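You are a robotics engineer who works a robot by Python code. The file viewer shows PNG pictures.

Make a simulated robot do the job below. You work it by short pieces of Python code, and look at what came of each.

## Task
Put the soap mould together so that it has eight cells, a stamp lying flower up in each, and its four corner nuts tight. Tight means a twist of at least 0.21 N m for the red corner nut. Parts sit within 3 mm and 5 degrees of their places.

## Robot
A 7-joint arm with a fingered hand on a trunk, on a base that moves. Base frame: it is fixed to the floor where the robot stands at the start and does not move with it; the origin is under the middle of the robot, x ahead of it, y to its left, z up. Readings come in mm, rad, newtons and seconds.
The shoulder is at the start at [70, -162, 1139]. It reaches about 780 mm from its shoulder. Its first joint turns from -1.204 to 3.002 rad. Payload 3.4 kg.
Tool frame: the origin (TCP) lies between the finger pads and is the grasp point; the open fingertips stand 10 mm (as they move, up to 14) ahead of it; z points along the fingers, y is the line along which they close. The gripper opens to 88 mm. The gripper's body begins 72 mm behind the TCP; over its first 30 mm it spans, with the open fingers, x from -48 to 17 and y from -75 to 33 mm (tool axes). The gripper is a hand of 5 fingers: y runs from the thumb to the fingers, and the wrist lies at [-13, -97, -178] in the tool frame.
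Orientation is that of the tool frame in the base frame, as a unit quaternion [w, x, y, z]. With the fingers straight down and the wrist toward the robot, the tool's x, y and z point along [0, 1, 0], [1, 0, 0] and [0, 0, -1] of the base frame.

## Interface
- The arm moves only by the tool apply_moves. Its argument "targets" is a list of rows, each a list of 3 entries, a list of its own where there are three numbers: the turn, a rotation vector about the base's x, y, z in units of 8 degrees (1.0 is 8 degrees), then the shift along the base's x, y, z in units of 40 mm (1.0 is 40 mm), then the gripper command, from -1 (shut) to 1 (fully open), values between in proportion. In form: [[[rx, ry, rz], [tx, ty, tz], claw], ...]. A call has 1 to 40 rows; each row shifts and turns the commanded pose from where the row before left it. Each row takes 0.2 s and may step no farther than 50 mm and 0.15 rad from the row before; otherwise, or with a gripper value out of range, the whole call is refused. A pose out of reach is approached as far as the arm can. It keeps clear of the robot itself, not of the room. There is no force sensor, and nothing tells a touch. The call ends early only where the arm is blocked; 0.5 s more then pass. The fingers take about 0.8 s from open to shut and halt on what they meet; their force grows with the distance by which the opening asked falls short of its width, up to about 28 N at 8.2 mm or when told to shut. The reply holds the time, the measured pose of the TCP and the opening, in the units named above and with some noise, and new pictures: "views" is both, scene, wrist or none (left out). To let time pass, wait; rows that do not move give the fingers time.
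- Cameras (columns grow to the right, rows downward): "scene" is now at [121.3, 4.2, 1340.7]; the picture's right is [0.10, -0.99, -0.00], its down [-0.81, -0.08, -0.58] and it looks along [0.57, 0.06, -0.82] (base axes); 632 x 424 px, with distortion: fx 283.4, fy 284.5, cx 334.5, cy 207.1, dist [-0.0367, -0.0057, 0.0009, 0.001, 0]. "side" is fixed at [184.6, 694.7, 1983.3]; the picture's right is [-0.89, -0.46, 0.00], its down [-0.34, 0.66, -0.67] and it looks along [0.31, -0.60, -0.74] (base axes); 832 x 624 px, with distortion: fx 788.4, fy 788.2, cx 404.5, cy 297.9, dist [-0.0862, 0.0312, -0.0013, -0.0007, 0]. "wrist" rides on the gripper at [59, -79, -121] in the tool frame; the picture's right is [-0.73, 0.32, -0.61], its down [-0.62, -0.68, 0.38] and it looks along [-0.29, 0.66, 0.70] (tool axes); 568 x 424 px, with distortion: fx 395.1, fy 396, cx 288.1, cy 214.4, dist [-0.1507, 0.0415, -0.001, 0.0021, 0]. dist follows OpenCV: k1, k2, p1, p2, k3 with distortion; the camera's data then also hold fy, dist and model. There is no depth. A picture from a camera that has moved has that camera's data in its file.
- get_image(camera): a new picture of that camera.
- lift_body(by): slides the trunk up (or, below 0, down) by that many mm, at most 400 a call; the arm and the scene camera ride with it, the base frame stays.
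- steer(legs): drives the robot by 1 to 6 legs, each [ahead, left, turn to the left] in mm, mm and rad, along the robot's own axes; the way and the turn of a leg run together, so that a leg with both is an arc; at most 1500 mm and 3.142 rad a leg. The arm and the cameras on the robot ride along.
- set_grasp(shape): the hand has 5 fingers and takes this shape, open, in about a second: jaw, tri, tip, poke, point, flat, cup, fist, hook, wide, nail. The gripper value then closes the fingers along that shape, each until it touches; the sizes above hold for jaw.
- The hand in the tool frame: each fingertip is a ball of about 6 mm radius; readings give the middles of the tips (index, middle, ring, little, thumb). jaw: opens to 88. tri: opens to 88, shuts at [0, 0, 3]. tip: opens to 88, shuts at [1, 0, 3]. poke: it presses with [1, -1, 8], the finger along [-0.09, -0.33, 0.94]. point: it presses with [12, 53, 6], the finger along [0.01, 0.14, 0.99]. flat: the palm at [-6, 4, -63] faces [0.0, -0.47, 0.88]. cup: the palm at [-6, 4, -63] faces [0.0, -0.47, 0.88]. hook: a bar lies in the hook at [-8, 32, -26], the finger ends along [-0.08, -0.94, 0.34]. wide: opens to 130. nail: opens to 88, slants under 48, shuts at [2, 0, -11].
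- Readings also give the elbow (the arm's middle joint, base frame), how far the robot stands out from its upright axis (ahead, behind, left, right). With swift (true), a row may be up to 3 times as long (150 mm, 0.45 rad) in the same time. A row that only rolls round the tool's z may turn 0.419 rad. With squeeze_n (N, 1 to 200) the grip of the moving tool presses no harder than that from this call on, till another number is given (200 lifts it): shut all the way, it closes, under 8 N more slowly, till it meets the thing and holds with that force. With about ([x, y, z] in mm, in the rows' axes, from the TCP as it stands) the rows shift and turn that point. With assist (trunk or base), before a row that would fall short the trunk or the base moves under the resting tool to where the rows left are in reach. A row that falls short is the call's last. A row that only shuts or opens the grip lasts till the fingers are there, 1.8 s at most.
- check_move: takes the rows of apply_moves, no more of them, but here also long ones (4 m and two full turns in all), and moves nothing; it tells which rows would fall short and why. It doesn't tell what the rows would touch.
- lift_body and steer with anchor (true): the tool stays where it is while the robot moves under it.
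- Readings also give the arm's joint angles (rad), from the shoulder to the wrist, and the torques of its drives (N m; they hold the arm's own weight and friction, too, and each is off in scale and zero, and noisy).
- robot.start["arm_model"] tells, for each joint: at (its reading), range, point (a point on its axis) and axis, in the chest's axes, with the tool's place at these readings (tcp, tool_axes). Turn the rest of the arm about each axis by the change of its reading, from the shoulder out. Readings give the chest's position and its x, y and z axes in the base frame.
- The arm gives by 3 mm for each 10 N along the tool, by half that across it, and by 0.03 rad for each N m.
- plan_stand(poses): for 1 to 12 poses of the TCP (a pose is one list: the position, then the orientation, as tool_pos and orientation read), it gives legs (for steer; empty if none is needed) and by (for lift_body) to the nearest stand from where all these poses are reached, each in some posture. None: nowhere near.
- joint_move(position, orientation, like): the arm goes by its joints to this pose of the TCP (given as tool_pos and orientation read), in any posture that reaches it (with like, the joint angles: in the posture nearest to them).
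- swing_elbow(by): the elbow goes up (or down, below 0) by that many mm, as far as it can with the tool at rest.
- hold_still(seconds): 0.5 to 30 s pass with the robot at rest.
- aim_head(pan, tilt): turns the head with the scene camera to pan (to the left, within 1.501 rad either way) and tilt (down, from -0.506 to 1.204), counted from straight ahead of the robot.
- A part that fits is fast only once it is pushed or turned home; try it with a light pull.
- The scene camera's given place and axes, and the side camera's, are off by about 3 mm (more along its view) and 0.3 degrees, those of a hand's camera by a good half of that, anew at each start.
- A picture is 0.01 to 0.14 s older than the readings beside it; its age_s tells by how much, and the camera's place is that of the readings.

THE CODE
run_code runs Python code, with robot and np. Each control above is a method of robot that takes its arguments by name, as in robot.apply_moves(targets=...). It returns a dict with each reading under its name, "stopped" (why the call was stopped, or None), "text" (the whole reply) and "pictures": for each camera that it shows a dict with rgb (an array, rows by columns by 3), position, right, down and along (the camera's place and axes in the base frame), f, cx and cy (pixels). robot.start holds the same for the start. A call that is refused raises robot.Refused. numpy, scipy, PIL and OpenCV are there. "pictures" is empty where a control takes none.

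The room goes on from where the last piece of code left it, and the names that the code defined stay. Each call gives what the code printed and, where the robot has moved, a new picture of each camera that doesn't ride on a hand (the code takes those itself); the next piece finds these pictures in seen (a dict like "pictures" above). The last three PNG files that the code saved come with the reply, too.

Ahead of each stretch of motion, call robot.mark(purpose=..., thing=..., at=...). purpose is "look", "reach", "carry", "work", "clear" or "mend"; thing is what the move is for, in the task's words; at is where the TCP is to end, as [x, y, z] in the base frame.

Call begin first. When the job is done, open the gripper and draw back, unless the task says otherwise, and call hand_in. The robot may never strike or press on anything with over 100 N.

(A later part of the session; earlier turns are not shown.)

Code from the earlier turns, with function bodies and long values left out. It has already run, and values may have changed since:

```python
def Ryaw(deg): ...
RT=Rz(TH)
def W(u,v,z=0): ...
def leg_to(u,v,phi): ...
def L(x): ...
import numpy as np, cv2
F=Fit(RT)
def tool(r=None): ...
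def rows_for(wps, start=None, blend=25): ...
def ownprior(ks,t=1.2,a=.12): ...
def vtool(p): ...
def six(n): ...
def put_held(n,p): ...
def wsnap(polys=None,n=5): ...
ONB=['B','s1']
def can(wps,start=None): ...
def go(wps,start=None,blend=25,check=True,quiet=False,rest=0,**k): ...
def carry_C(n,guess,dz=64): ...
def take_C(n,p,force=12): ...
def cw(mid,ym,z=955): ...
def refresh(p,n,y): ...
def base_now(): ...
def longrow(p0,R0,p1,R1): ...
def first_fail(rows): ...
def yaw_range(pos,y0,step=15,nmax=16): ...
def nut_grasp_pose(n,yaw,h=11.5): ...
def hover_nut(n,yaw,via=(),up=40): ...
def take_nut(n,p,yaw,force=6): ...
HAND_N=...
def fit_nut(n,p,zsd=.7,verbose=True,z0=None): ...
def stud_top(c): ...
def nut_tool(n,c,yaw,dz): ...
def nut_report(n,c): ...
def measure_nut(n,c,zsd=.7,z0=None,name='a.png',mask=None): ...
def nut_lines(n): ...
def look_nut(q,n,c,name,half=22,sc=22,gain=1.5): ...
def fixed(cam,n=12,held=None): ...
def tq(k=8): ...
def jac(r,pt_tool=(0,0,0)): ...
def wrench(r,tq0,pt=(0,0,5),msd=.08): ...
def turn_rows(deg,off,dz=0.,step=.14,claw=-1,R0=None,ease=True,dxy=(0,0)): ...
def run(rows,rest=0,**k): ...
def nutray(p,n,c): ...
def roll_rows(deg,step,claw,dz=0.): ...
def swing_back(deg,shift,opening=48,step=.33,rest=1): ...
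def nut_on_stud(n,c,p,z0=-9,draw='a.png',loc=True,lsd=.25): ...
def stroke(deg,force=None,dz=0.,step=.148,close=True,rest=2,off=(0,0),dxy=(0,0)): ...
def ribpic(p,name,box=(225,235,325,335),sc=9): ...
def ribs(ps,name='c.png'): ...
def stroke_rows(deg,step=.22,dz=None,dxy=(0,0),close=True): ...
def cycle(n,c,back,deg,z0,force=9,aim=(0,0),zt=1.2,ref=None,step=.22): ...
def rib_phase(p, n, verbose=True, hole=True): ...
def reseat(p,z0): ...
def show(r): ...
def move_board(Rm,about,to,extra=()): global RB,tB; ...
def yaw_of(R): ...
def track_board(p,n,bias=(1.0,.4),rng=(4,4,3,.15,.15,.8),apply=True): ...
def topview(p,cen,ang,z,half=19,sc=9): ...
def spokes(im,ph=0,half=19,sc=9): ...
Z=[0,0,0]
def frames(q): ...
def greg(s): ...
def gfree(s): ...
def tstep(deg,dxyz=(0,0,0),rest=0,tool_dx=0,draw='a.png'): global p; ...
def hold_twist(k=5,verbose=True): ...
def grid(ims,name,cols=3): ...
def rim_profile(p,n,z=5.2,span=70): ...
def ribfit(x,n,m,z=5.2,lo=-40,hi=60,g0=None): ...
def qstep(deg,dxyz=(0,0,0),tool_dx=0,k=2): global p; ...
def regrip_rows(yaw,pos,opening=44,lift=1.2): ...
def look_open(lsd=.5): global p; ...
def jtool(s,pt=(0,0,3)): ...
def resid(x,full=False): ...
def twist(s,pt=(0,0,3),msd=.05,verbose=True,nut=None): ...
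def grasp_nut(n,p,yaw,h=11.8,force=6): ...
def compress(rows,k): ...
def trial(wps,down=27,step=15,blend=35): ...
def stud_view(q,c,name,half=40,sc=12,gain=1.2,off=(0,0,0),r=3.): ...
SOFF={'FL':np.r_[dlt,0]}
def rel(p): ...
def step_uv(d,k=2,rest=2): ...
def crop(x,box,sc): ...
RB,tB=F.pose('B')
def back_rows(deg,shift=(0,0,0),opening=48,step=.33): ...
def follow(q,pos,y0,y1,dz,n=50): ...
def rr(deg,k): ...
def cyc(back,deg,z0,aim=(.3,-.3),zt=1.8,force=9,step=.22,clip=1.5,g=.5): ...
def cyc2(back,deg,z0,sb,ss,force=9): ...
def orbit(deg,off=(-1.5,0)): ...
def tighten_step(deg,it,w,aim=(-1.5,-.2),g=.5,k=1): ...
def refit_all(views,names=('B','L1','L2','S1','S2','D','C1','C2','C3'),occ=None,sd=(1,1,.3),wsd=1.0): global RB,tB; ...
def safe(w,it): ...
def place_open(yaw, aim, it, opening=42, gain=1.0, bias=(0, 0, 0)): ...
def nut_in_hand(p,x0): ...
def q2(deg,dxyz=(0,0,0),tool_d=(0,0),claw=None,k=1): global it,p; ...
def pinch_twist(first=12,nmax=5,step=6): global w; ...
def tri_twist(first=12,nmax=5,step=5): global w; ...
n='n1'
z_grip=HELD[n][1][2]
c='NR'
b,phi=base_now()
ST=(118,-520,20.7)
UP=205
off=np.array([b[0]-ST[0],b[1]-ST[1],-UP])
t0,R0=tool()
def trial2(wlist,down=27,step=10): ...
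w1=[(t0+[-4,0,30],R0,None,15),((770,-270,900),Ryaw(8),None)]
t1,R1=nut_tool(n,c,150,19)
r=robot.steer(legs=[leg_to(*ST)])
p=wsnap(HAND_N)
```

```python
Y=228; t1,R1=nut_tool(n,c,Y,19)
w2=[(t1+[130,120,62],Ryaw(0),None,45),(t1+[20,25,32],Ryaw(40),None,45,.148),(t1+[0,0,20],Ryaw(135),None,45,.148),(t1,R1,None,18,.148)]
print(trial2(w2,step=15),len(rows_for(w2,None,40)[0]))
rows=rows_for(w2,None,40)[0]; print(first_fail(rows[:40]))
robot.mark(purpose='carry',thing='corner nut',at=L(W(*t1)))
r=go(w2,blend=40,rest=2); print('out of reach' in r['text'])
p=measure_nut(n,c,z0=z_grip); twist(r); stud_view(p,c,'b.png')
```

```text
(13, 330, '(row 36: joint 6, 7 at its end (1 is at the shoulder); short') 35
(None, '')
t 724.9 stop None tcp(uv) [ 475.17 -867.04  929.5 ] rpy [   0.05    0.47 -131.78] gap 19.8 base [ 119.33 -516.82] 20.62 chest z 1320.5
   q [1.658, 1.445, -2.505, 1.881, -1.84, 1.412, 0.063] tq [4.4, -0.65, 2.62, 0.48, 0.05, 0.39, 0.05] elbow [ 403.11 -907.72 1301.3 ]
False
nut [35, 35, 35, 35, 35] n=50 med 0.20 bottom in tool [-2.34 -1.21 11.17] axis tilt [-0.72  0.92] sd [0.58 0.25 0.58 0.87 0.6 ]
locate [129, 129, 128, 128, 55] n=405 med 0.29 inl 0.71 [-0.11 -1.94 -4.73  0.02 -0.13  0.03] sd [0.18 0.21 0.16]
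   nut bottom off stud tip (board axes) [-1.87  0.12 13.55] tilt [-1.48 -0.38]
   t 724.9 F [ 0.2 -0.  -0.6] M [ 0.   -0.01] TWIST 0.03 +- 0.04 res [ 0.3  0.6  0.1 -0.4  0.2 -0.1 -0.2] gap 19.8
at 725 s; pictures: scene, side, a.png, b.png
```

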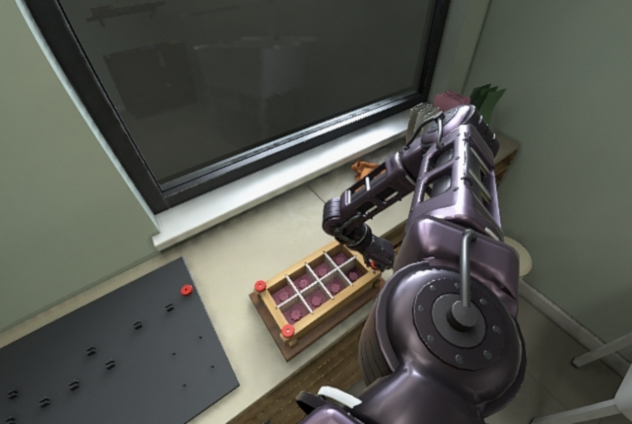

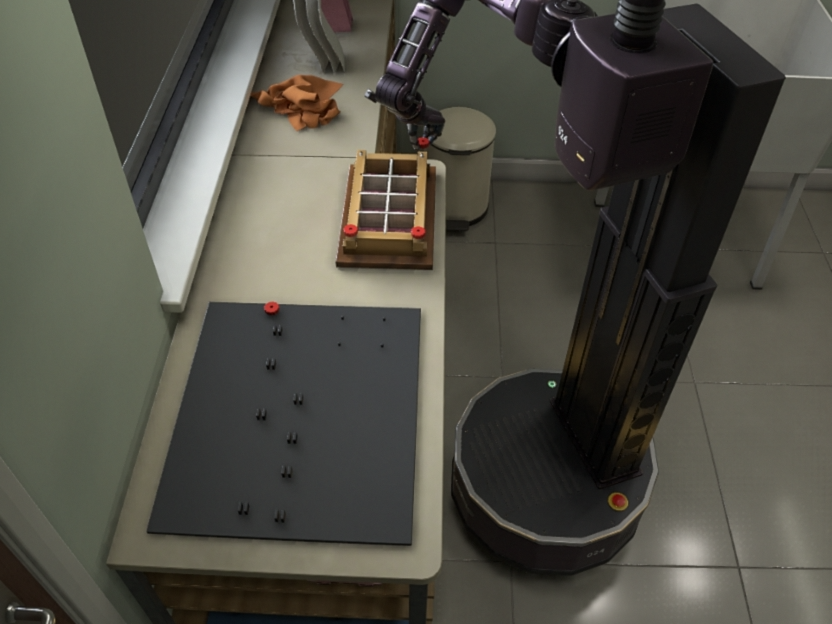

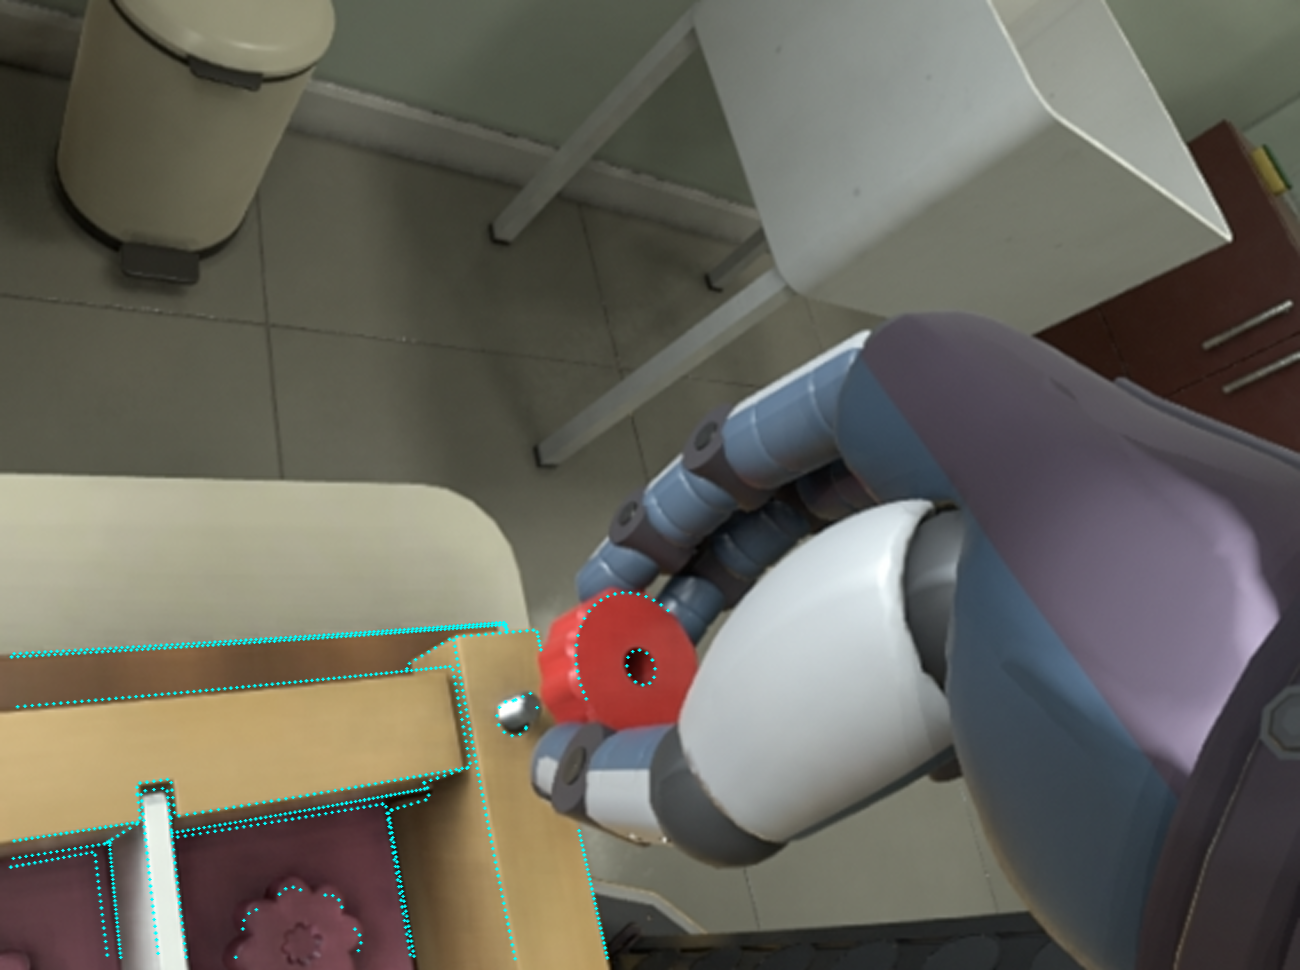

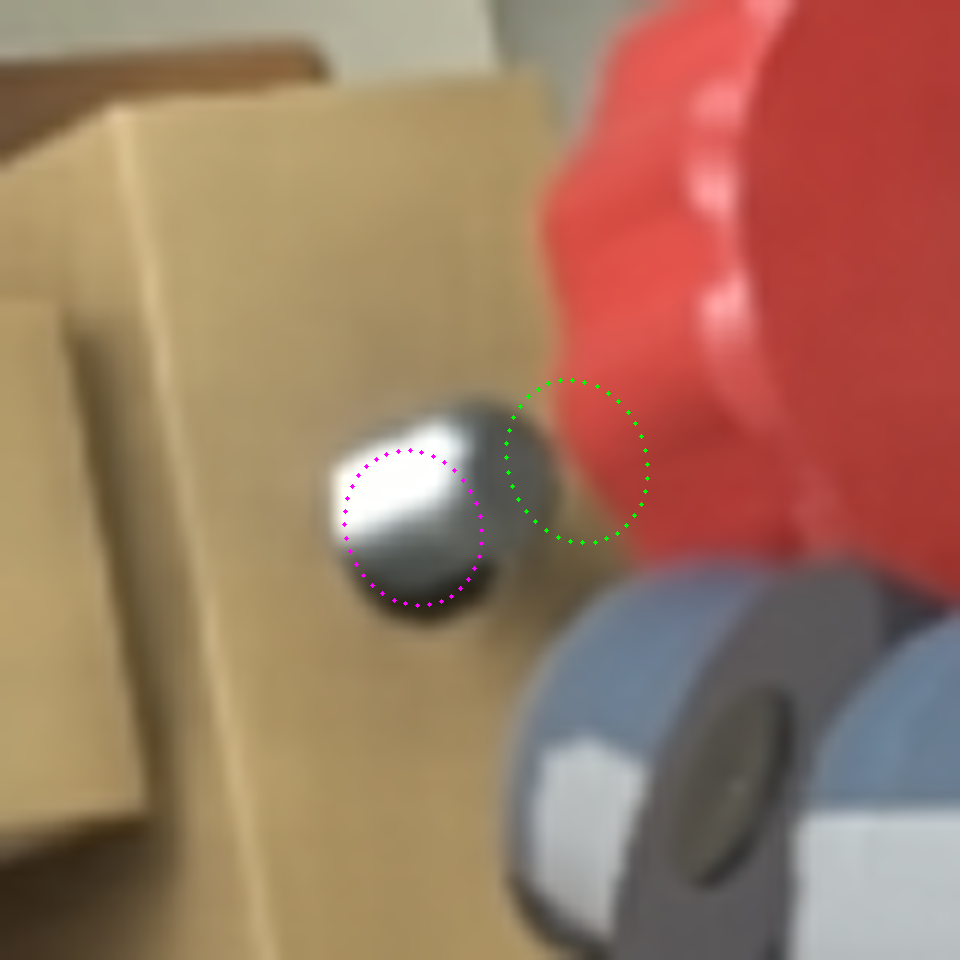

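```python
qs=fixed('side',held=n); qc=fixed('scene',held=n)
print({s:[round(F.G[k],2) for k in six(s)] for s in('L1','L2','S1','S2')},{s:F.on.get(s) for s in('L1','L2','S1','S2')})
G2=dict(F.G)
for k in p['ks']: F.G[k]=0.
free=[];pr={}
for s in('L1','L2','S1','S2'):
    for k,d in zip(six(s),(1,1,3,.3,1.5,1.5)): free.append(k); pr[k]=(F.G[k],d)
for k,d in zip(('B.u','B.v','B.a'),(1,1,.3)): free.append(k); pr[k]=(F.G[k],d)
for v in (p,qs,qc): free+=v['ks']; pr.update(ownprior(v['ks'],1.2,.08) if v['cam']=='wrist' else ownprior(v['ks'],2,.03))
F.solve([(v,list(ONB),ONB+[n]) for v in (p,qs,qc)],free,rads=(8,6,4,3,2,1.3),prior=pr,verbose=True,step=2)
for s in('L1','L2','S1','S2'): print(s,np.array([F.G[k]-G2[k] for k in six(s)]),'sd',np.array([F.sd[k] for k in six(s)]))
print(np.array([F.G[k] for k in p['ks']]))
F.draw(p,ONB+[n],'a.png',occ=ONB+[n],gain=1.15)
def zoom(q,X,name,half,sc):
    u=F.proj(q,np.array(X)[None])[0]; b_=(max(0,int(u[0]-half)),max(0,int(u[1]-half)),int(u[0]+half),int(u[1]+half)); cv2.imwrite(name,np.clip(255*(crop(q,b_,sc)/255.)**.8,0,255).astype(np.uint8)[...,::-1])
zoom(qs,tB+[0,0,30],'b.png',75,7); zoom(qc,tB+[0,0,30],'c.png',80,7)
```

```text
side 1029 med|r| 0.21 inl 0.91
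[ 0.63  0.32 -0.34  0.01 -0.01  0.  ]
   scene 999 med|r| 0.29 inl 0.85
[ 0.78  0.44  0.11  0.02 -0.01 -0.07]
{'L1': [616.01, -739.08, 0.05, 89.79, 0.0, 0.0], 'L2': [478.84, -736.83, 0.06, -90.45, 0.0, 0.0], 'S1': [545.76, -867.26, 0.21, -0.43, 0.0, 0.0], 'S2': [547.92, -609.85, -0.03, 179.35, 0.0, 0.0]} {'L1': 'zb', 'L2': 'zb', 'S1': 'zb', 'S2': 'zb'}
   wrist 817 med|r| 0.11 inl 0.94
   side 973 med|r| 0.25 inl 0.91
   scene 978 med|r| 0.26 inl 0.84
L1 [ 0.09 -0.31  0.59 -0.02 -0.52  0.73] sd [0.62 0.47 0.54 0.12 0.75 0.2 ]
L2 [-1.31  0.35  0.53  0.06 -1.93 -0.14] sd [0.14 0.14 0.35 0.08 0.13 0.14]
S1 [-0.37 -1.31  0.9  -0.17 -3.89 -0.14] sd [0.22 0.06 0.29 0.07 0.09 0.25]
S2 [-0.1  -0.59 -0.21  0.01  0.72  0.3 ] sd [0.31 0.51 0.38 0.21 0.61 0.33]
[1.81 0.37 2.92 0.03 0.08 0.05]
at 725 s; pictures: a.png, b.png, c.png
```

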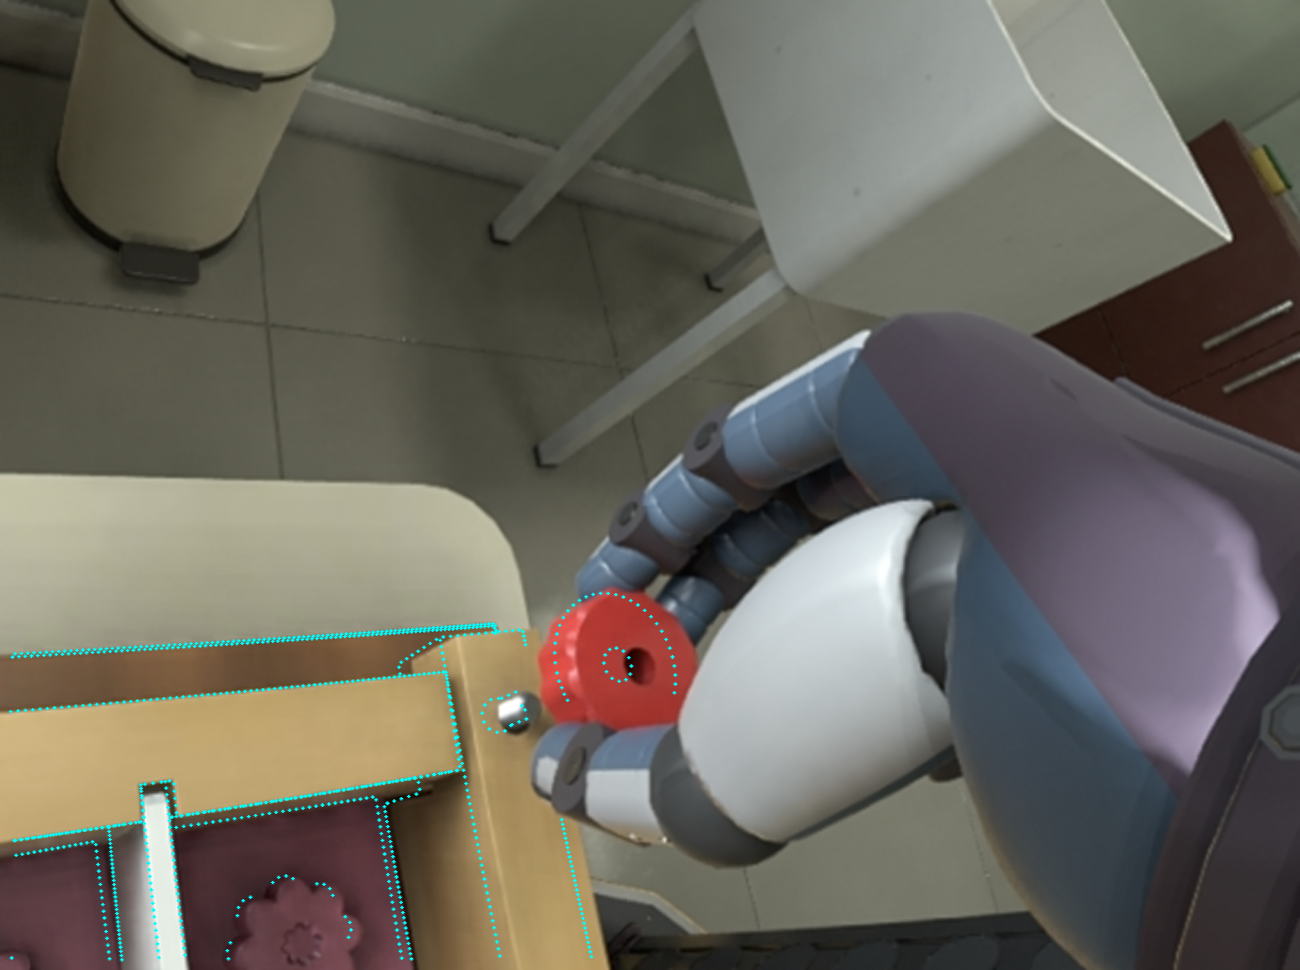

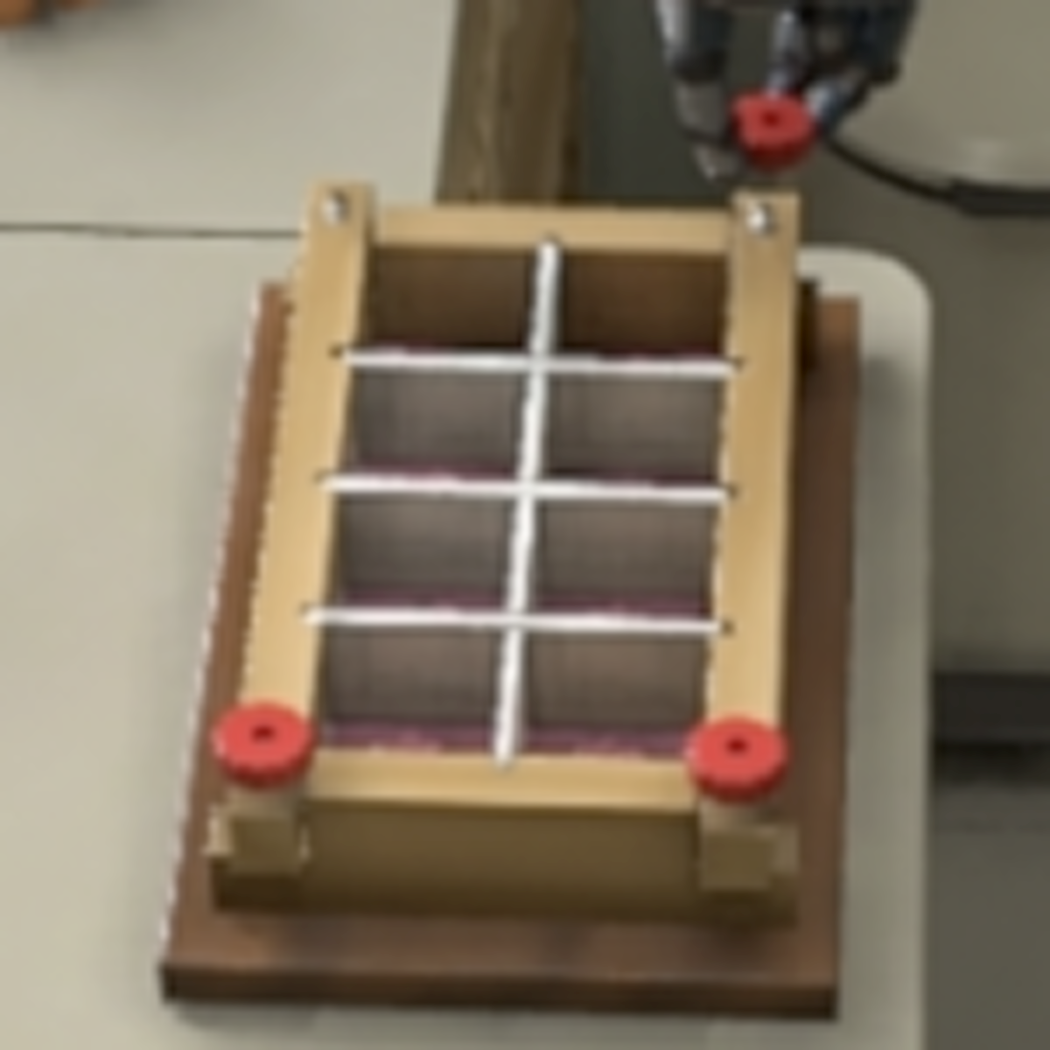

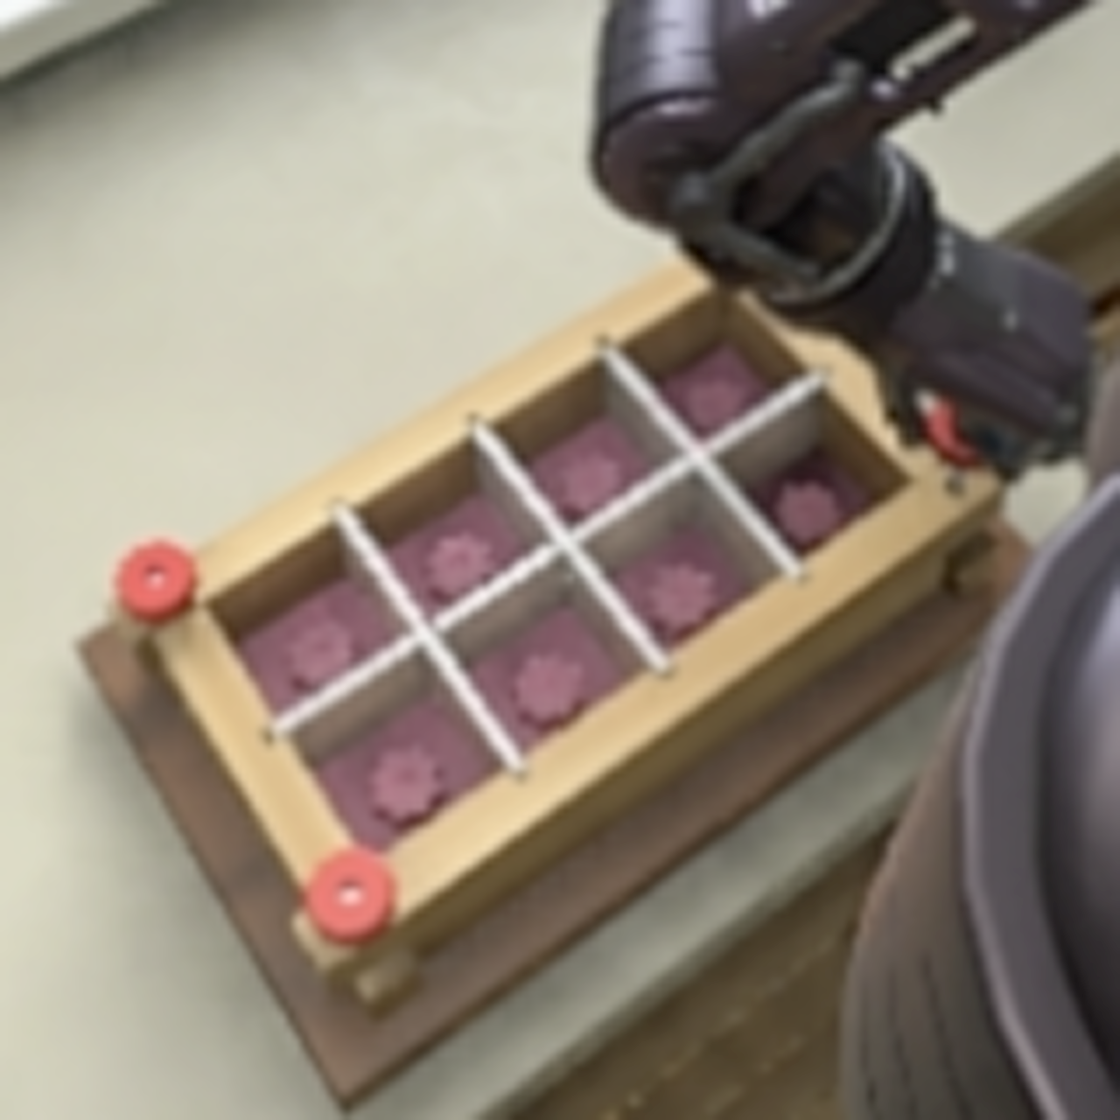

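```python
def end_h(s,c_):
    R,t=F.pose(s); X=stud_top(c_); l=(X-t)@R; l[2]=F.G['H']; return (t+R@l)[2]-886.6
def set_tilt(s,h):
    F.G[s+'.z']=G2[s+'.z']+h/2; best=None
    for sg in(1,-1):
        F.G[s+'.ry']=sg*np.degrees(h/256); e=end_h(s,{'L1':'FR','L2':'NR'}[s])
        if best is None or e>best[0]: best=(e,F.G[s+'.ry'])
    F.G[s+'.ry']=best[1]
res=[]
for h2 in (0,2.5,5,7):
    F.G.update(G2); set_tilt('L2',h2); set_tilt('L1',3)
    for k in p['ks']: F.G[k]=0.
    free=[];pr={}
    for s in('L1','L2'):
        for k,d in zip(six(s),(1,1,3,.3,.3,1.5)): free.append(k); pr[k]=(F.G[k] if not k.endswith('rx') else 0,d)
    for s in('S1','B','D','C3'):
        for k,d in zip(('.u','.v','.a'),(1,1,.3)): free.append(s+k); pr[s+k]=(F.G[s+k],d)
    for v in (p,qs,qc): free+=v['ks']; pr.update(ownprior(v['ks'],1.2,.08) if v['cam']=='wrist' else ownprior(v['ks'],2,.03))
    F.solve([(v,list(ONB),ONB+[n]) for v in (p,qs,qc)],free,rads=(3,2,1.3),prior=pr,verbose=False,step=2)
    sc=[int((np.abs(x[2])<.5).sum()) for x in F.st]; print(h2,sc,'ends L2',round(end_h('L2','NL'),2),round(end_h('L2','NR'),2),'L1',round(end_h('L1','FL'),2),round(end_h('L1','FR'),2),np.array([F.G[k] for k in p['ks']]))
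    res.append((sum(sc),dict(F.G)))
F.G.update(max(res,key=lambda x:x[0])[1]); RB,tB=F.pose('B'); put_held(n,p); nut_report(n,c)
F.draw(p,ONB+[n],'a.png',occ=ONB+[n],gain=1.15); stud_view(p,c,'b.png')
```

```text
0 [149, 11, 45, 33, 53, 61, 254, 2, 0, 1, 1, 12, 5, 123, 2, 79, 96, 106, 54, 32, 37, 36, 22, 19, 188, 6, 11, 10, 2, 13, 6, 9, 60, 6, 31, 100, 130, 48, 22, 31, 32, 16, 13] ends L2 0.1 1.22 L1 -0.62 2.67 [-0.05  0.2   0.49  0.    0.01 -0.02]
2.5 [151, 11, 39, 42, 95, 60, 248, 2, 0, 1, 1, 12, 5, 124, 2, 79, 94, 114, 66, 30, 38, 34, 22, 19, 192, 6, 10, 10, 2, 13, 7, 10, 60, 6, 33, 101, 136, 62, 21, 32, 31, 16, 12] ends L2 0.21 1.94 L1 -0.57 2.85 [ 1.41  0.22  0.88  0.01 -0.   -0.  ]
5 [176, 13, 43, 26, 194, 59, 247, 2, 0, 1, 1, 12, 5, 125, 2, 78, 91, 125, 59, 32, 35, 35, 24, 20, 201, 6, 11, 8, 2, 13, 7, 10, 59, 6, 27, 100, 122, 48, 21, 32, 31, 16, 13] ends L2 0.82 4.67 L1 -0.45 3.08 [-0.33  0.09 -1.61  0.01  0.03  0.02]
7 [151, 12, 39, 33, 205, 60, 246, 2, 1, 0, 12, 5, 124, 2, 80, 92, 117, 66, 29, 37, 33, 23, 20, 194, 5, 11, 10, 2, 13, 7, 9, 60, 6, 30, 101, 134, 56, 22, 34, 31, 17, 12] ends L2 0.08 4.57 L1 -0.4 3.17 [ 1.17  0.26  0.58  0.   -0.02 -0.01]
   nut bottom off stud tip (board axes) [-1.09  2.14 19.06] tilt [-1.37 -0.36]
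at 725 s; pictures: a.png, b.png
```

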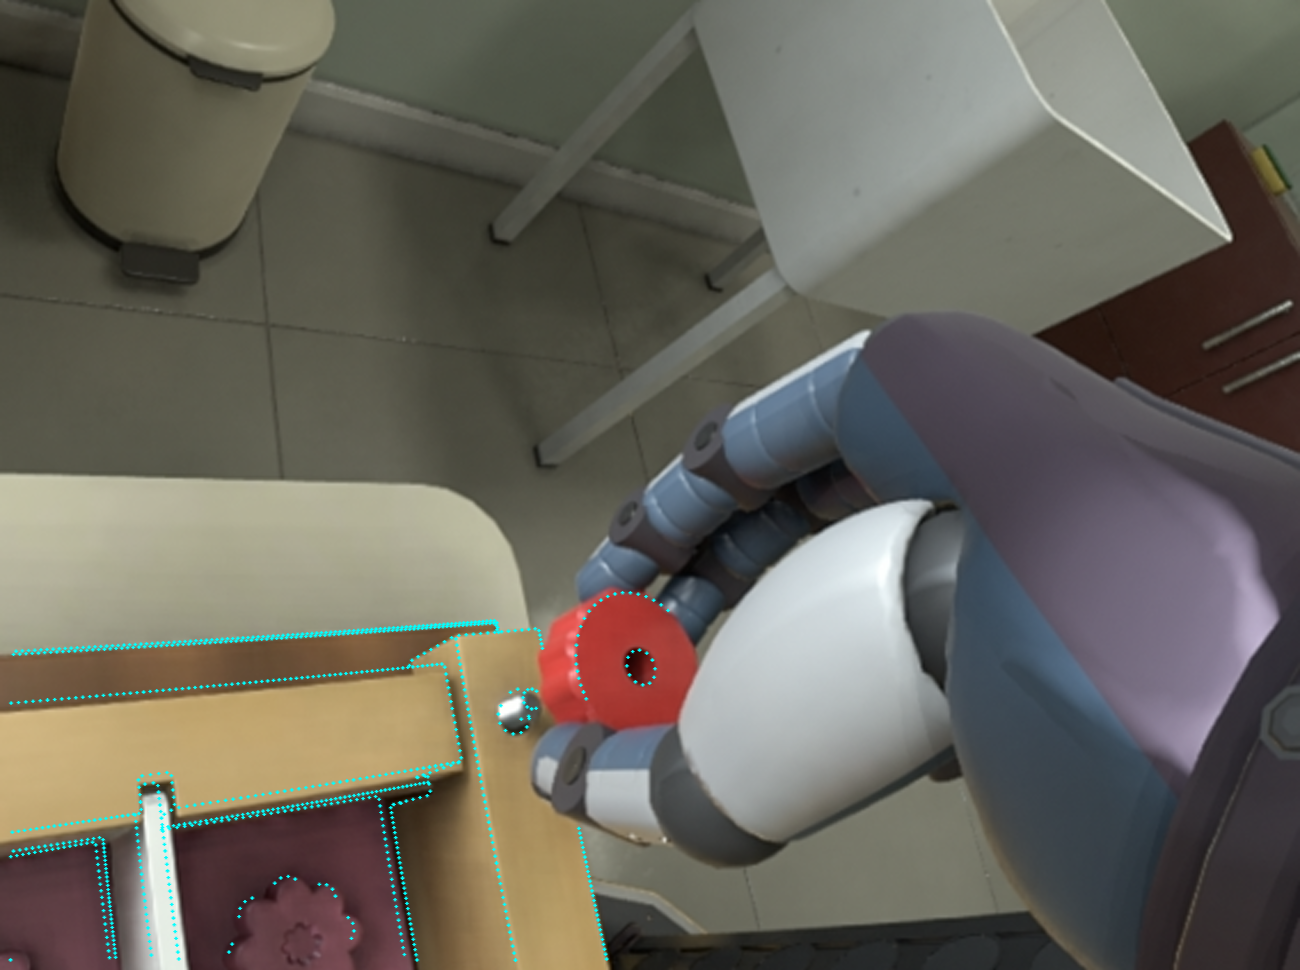

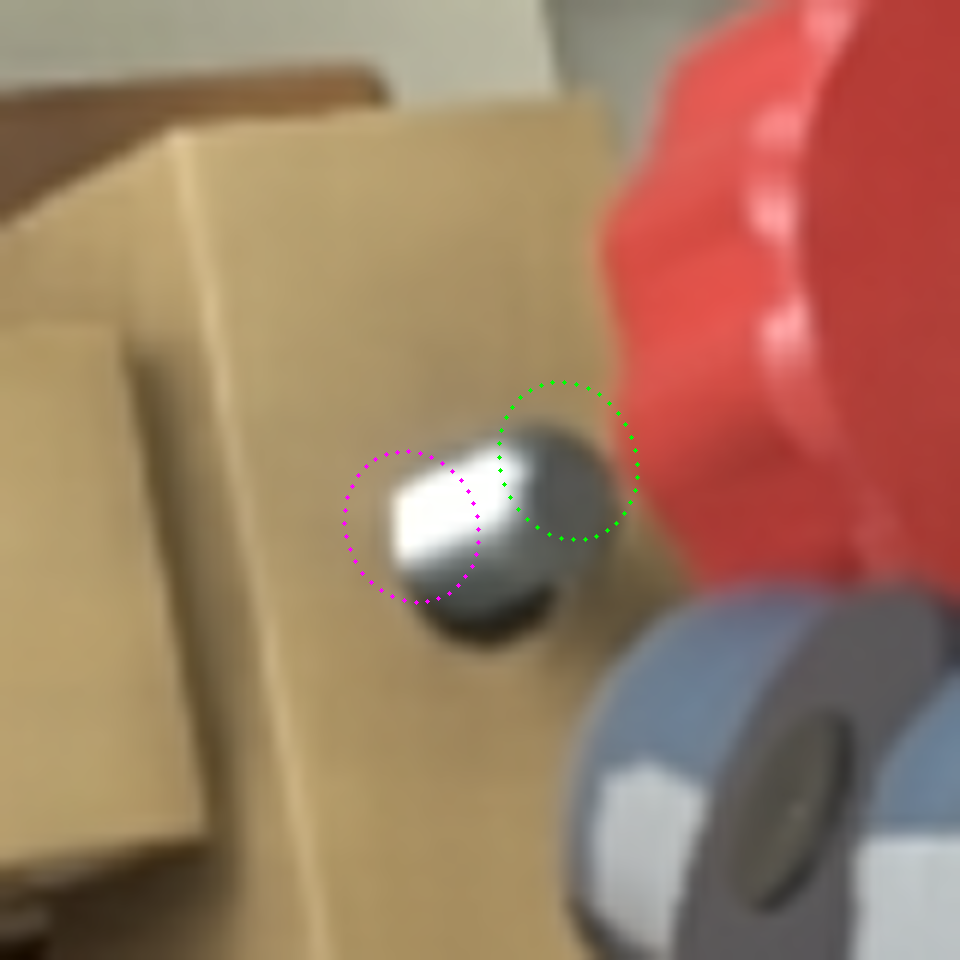

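```python
G3=dict(F.G); res=[]
for dx in ((0,0,0),(0,1.5,0),(0,-1.5,0),(1.5,0,0),(-1.5,0,0)):
  for dl in (0,1.5,-1.5):
    F.G.update(G3)
    for k,d in zip(p['ks'],dx): F.G[k]+=d
    F.G['L2.v']+=dl
    free=[];pr={}
    for s in('L2',):
        for k,d in zip(six(s),(1,1,3,.3,.3,1.5)): free.append(k); pr[k]=(G3[k] if not k.endswith('rx') else 0,d)
    for s in('S1','B','D','C3'):
        for k,d in zip(('.u','.v','.a'),(1,1,.3)): free.append(s+k); pr[s+k]=(G3[s+k],d)
    for v in (p,qs,qc): free+=v['ks']; pr.update(ownprior(v['ks'],1.2,.08) if v['cam']=='wrist' else ownprior(v['ks'],2,.03))
    F.solve([(v,list(ONB),ONB+[n]) for v in (p,qs,qc)],free,rads=(3,2,1.3),prior=pr,verbose=False,step=2)
    sc=[int((np.abs(x[2])<.5).sum()) for x in F.st]; res.append((sum(sc),dict(F.G))); print(dx,dl,sum(sc),sc[:7],round(end_h('L2','NR'),2),np.array([F.G[k] for k in p['ks']]))
F.G.update(max(res,key=lambda x:x[0])[1]); RB,tB=F.pose('B'); put_held(n,p); nut_report(n,c)
F.draw(p,ONB+[n],'a.png',occ=ONB+[n],gain=1.15); stud_view(p,c,'b.png',r=2.05,half=25,sc=20)
```

```text
(0, 0, 0) 0 2203 [145, 20, 77, 71, 208, 58, 246] 3.74 [ 2.25  0.15  0.6  -0.03 -0.05 -0.05]
(0, 0, 0) 1.5 2207 [145, 20, 77, 72, 208, 59, 246] 3.74 [ 2.25  0.15  0.59 -0.03 -0.05 -0.05]
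(0, 0, 0) -1.5 2189 [145, 20, 80, 68, 174, 59, 248] 3.5 [ 2.23  0.16  0.54 -0.03 -0.05 -0.05]
(0, 1.5, 0) 0 2042 [10, 6, 33, 129, 178, 55, 246] 3.26 [ 2.03  1.75  0.22 -0.01 -0.06 -0.02]
(0, 1.5, 0) 1.5 2252 [147, 25, 63, 129, 206, 63, 248] 3.64 [ 2.06  0.46  0.5  -0.03 -0.07  0.03]
(0, 1.5, 0) -1.5 2049 [12, 14, 36, 129, 172, 54, 249] 3.3 [ 2.1   1.83  0.33 -0.   -0.06 -0.02]
(0, -1.5, 0) 0 2314 [67, 28, 47, 278, 203, 56, 238] 3.86 [ 2.37 -0.55  1.11 -0.02 -0.05 -0.03]
(0, -1.5, 0) 1.5 2204 [21, 28, 44, 278, 145, 56, 238] 3.76 [ 2.38 -0.55  1.15 -0.03 -0.04 -0.01]
(0, -1.5, 0) -1.5 2316 [70, 27, 48, 277, 203, 56, 238] 3.87 [ 2.36 -0.55  1.11 -0.02 -0.05 -0.03]
(1.5, 0, 0) 0 2198 [145, 37, 73, 27, 180, 113, 258] 3.07 [2.57 0.08 0.18 0.03 0.04 0.08]
(1.5, 0, 0) 1.5 2194 [144, 38, 73, 26, 179, 113, 258] 3.06 [2.58 0.09 0.22 0.04 0.04 0.08]
(1.5, 0, 0) -1.5 2184 [144, 38, 75, 26, 153, 113, 260] 3.08 [2.61 0.11 0.32 0.04 0.04 0.07]
(-1.5, 0, 0) 0 1963 [150, 14, 42, 30, 96, 11, 247] 4.12 [ 0.44  0.32  2.02  0.02 -0.02 -0.01]
(-1.5, 0, 0) 1.5 1961 [150, 13, 43, 27, 95, 11, 246] 4.17 [ 0.4   0.3   1.92  0.02 -0.02 -0.01]
(-1.5, 0, 0) -1.5 1982 [148, 14, 42, 31, 84, 11, 251] 3.83 [ 0.48  0.39  1.96  0.   -0.03 -0.03]
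   nut bottom off stud tip (board axes) [-0.42  1.4  19.55] tilt [-1.4  -0.34]
at 725 s; pictures: a.png, b.png
```

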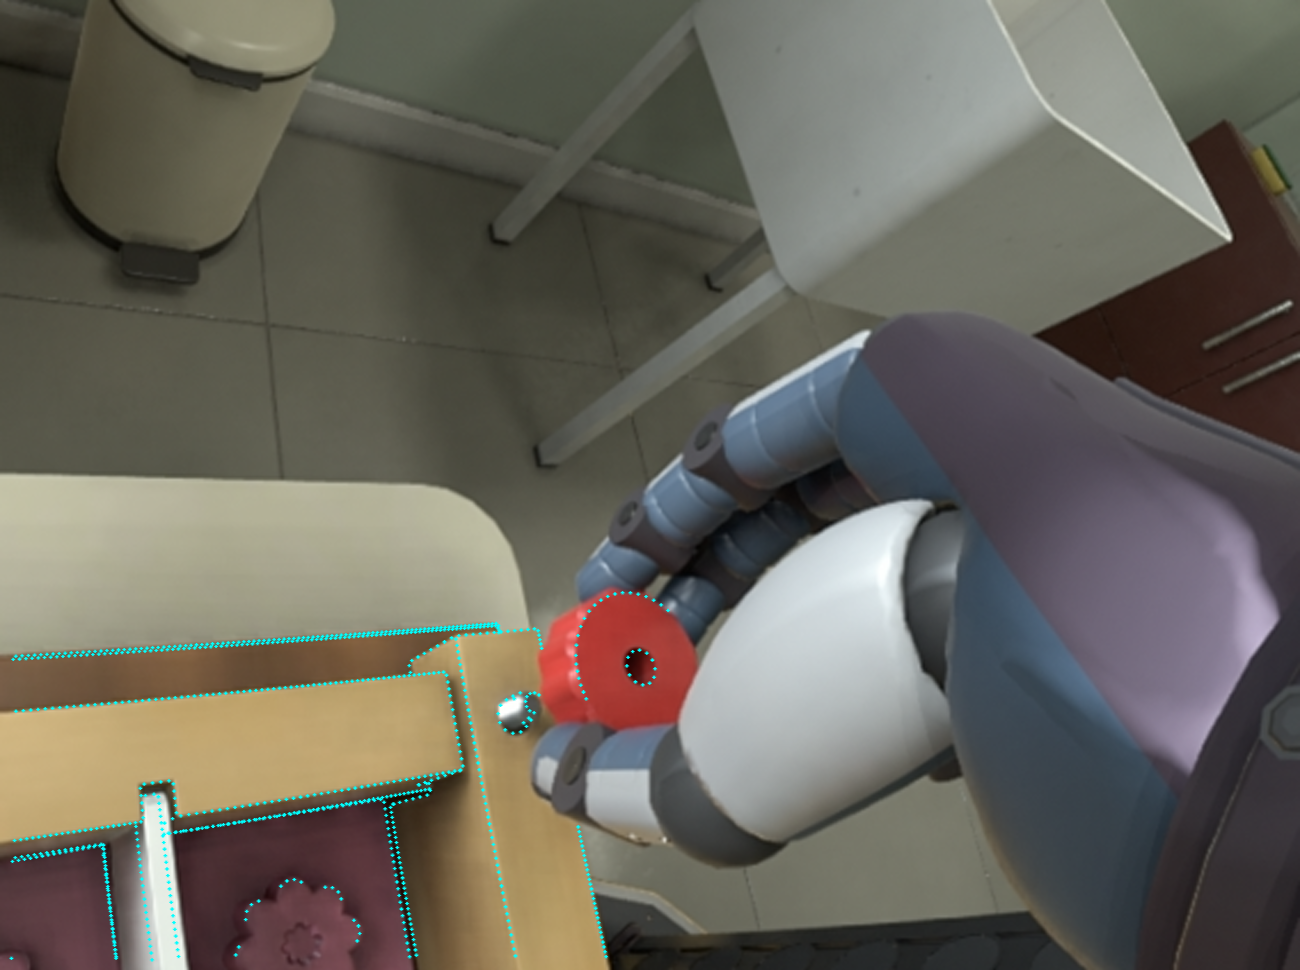

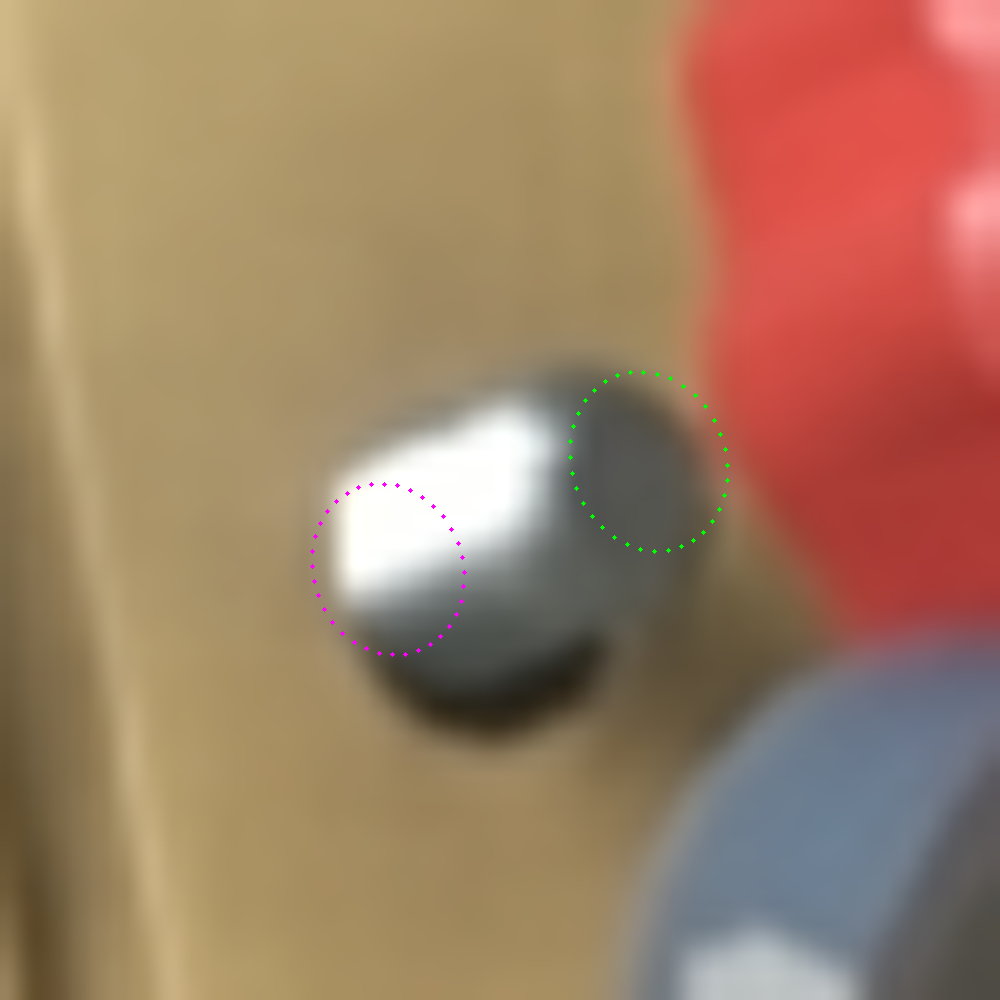

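```python
def stud_off(p,c,dpx,z=0):
    s=stud_top(c)+[0,0,z]; J=np.array([(F.proj(p,(s+e)[None])[0]-F.proj(p,s[None])[0]) for e in np.eye(3)[:2]]).T; return np.r_[np.linalg.solve(J,dpx),0]
SOFF[c]=stud_off(p,c,np.array([-21,6])/20); print(SOFF[c]); e=rel(p); pH=p
r=run([[Z,(RT@np.array([-e[0]*.45,-e[1]*.45,-3])/40).tolist(),-1],[Z,(RT@np.array([-e[0]*.45,-e[1]*.45,-6])/40).tolist(),-1],[Z,[0,0,-5/40],-1],[Z,[0,0,-2.3/40],-1]],rest=2)
def measure2(zsd=.7):
    p=wsnap(HAND_N); fit_nut(n,p,zsd=zsd,z0=z_grip); occ=ONB+[n]
    for k in p['ks']: F.G[k]=F.G[pH['own']+'.'+k.split('.')[1]]
    pr={k:(F.G[k],.08 if k.split('.')[1][0]=='r' else 1.5) for k in p['ks']}
    out=F.multi(p,ONB,occ,p['ks'],(3,3,3,.1,.1,.2),pr,K=7); r_=np.concatenate([x[2] for x in F.st])
    print('locate',[round(o[0]) for o in out],'med %.2f'%np.median(np.abs(r_)),np.array([F.G[k] for k in p['ks']]),'vtool',vtool(p)[0]); put_held(n,p); nut_report(n,c)
    F.draw(p,occ,'a.png',occ=occ,gain=1.15); return p
p=measure2(); e=rel(p); twist(r)
```

```text
[0.58 0.06 0.  ]
   nut off the stud (u,v,z) [-1.16  1.3  19.55]
t 726.9 stop None tcp(uv) [ 478.67 -867.58  914.5 ] rpy [   0.05    0.47 -131.78] gap 19.3 base [ 119.33 -516.82] 20.62 chest z 1315.2
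   q [1.585, 1.414, -2.473, 1.845, -1.833, 1.368, 0.065] tq [4.92, 0.01, 2.58, 0.72, 0.02, 0.43, 0.08] elbow [ 412.5  -902.29 1294.5 ]
   tips [[6.8, 13.4, 3.3], [-7.6, 13.7, 2.9]] [0.8, -19.8, 3.4] roll room [5.76, -1.222]
nut [36, 36, 36, 36, 36] n=52 med 0.18 bottom in tool [-2.   -1.43 11.17] axis tilt [-0.5   0.79] sd [0.58 0.25 0.6  0.84 0.56]
locate [195, 195, 195, 195, 195, 169, 138] med 0.20 [ 1.71  0.14  1.31 -0.01 -0.09 -0.09] vtool [ 480.61 -867.67  914.67]
   nut bottom off stud tip (board axes) [ 1.87 -0.18  4.48] tilt [-1.18 -0.43]
   nut off the stud (u,v,z) [ 1.15 -0.31  4.48]
   t 726.9 F [ 0.1 -0.2 -1.6] M [0.01 0.01] TWIST 0.03 +- 0.04 res [ 0.7  1.  -0.4  0.8 -0.4 -0.1  0.2] gap 19.3
at 727 s; pictures: scene, side, a.png
```

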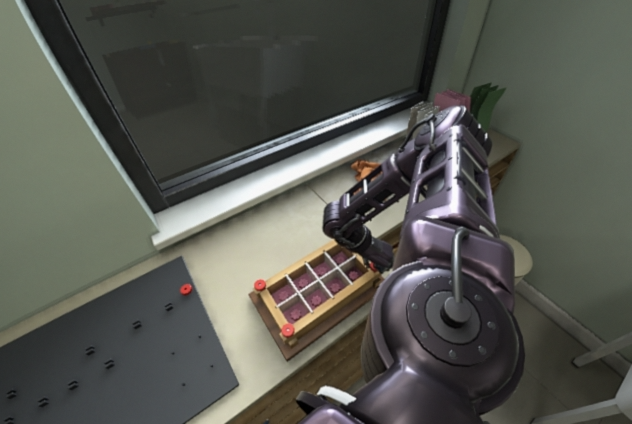

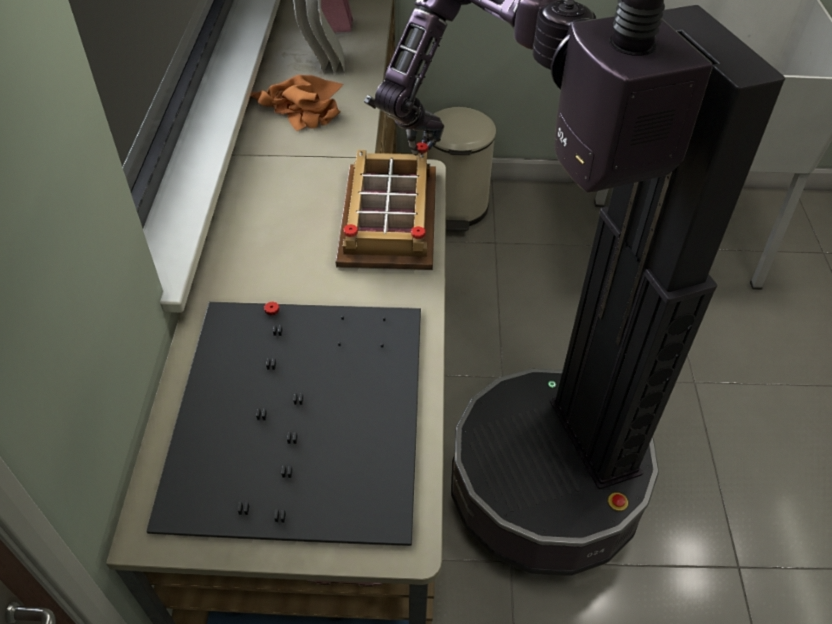

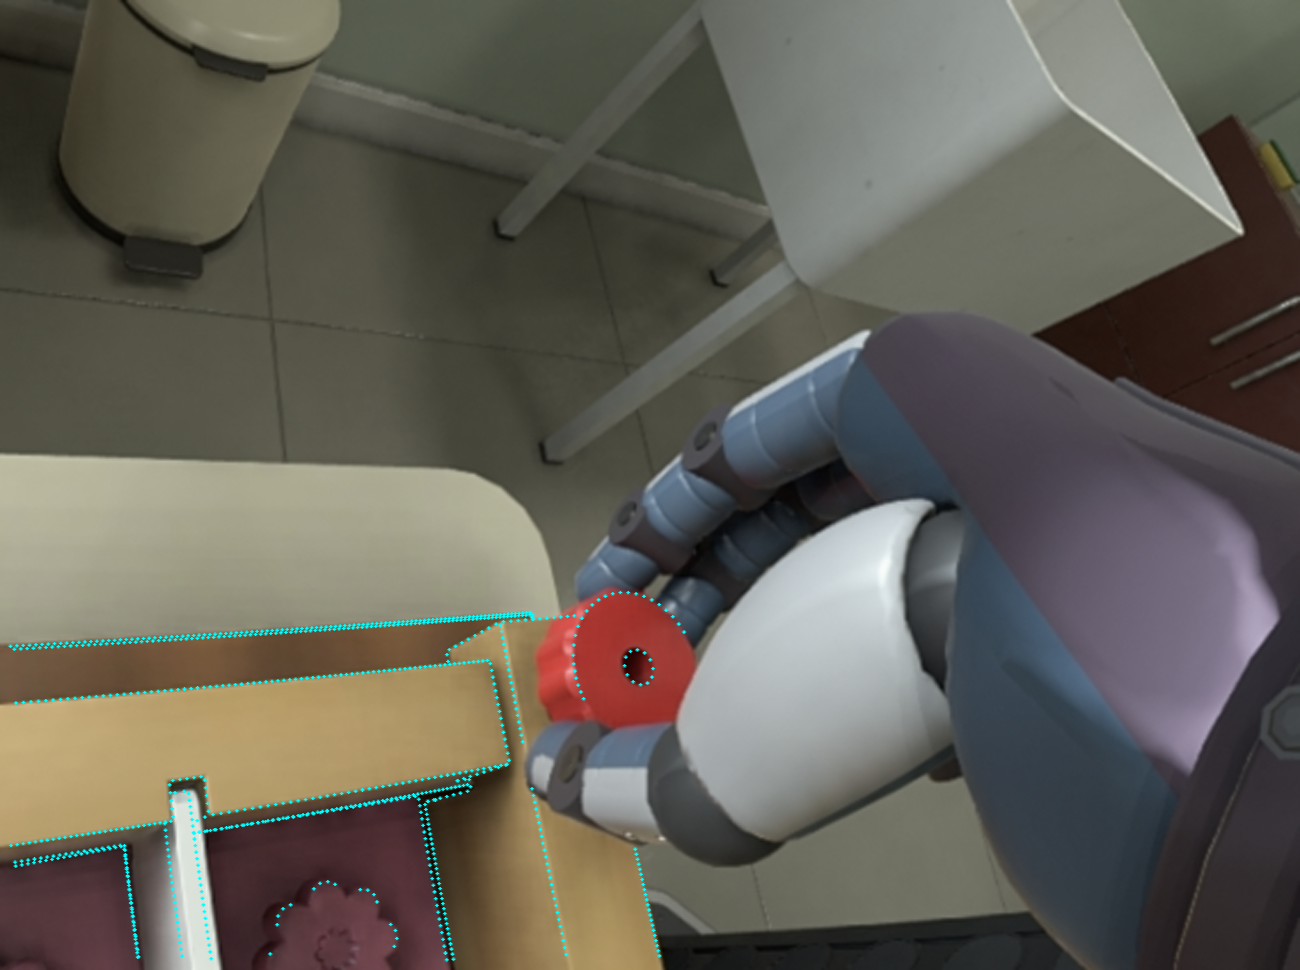

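```python
pa=p
r=run([[Z,(RT@np.array([-1.3,.2,-2.])/40).tolist(),-1],[Z,[0,0,-1.6/40],-1],[Z,[0,0,-1.5/40],-1],[Z,[0,0,-1.4/40],-1]],rest=2)
p=measure2(zsd=1.); e=rel(p); twist(r)
def pair(a,b,box=(205,235,315,345)):
    ims=[crop(x,box,8) for x in (a,b)]
    for im in ims:
        for g in range(0,880,80): cv2.line(im,(g,0),(g,879),(255,255,255),1); cv2.line(im,(0,g),(879,g),(255,255,255),1)
    cv2.imwrite('a.png',np.hstack(ims)[...,::-1])
pair(pa,p)
```

```text
t 728.4 stop None tcp(uv) [ 477.55 -867.16  908.3 ] rpy [   0.05    0.47 -131.78] gap 19.1 base [ 119.33 -516.82] 20.62 chest z 1315.8
   q [1.473, 1.419, -2.361, 1.838, -1.848, 1.372, 0.066] tq [4.51, 0.36, 2.22, 0.3, 0.03, 0.39, 0.06] elbow [ 408.32 -902.98 1285.2 ]
   tips [[6.8, 13.4, 3.3], [-7.1, 14.5, 3.0]] [0.8, -19.8, 3.4] roll room [3.84, -1.222]
nut [38, 38, 38, 38, 38] n=55 med 0.16 bottom in tool [-1.9  -1.73 11.37] axis tilt [-1.55  1.15] sd [0.69 0.27 0.73 0.86 0.55]
locate [185, 185, 185, 185, 185, 185, 99] med 0.20 [ 2.57  0.38  2.   -0.03 -0.08 -0.04] vtool [ 478.85 -867.07  908.84]
   nut bottom off stud tip (board axes) [ 0.4   0.57 -1.55] tilt [-2.31 -0.02]
   nut off the stud (u,v,z) [-0.46  0.51 -1.55]
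   t 728.4 F [0.4 0.3 0.3] M [-0.01 -0.01] TWIST 0.03 +- 0.04 res [ 0.9 -1.1 -0.6 -0.6  0.3  0.  -0.1] gap 19.1
at 729 s; pictures: scene, side, a.png
```

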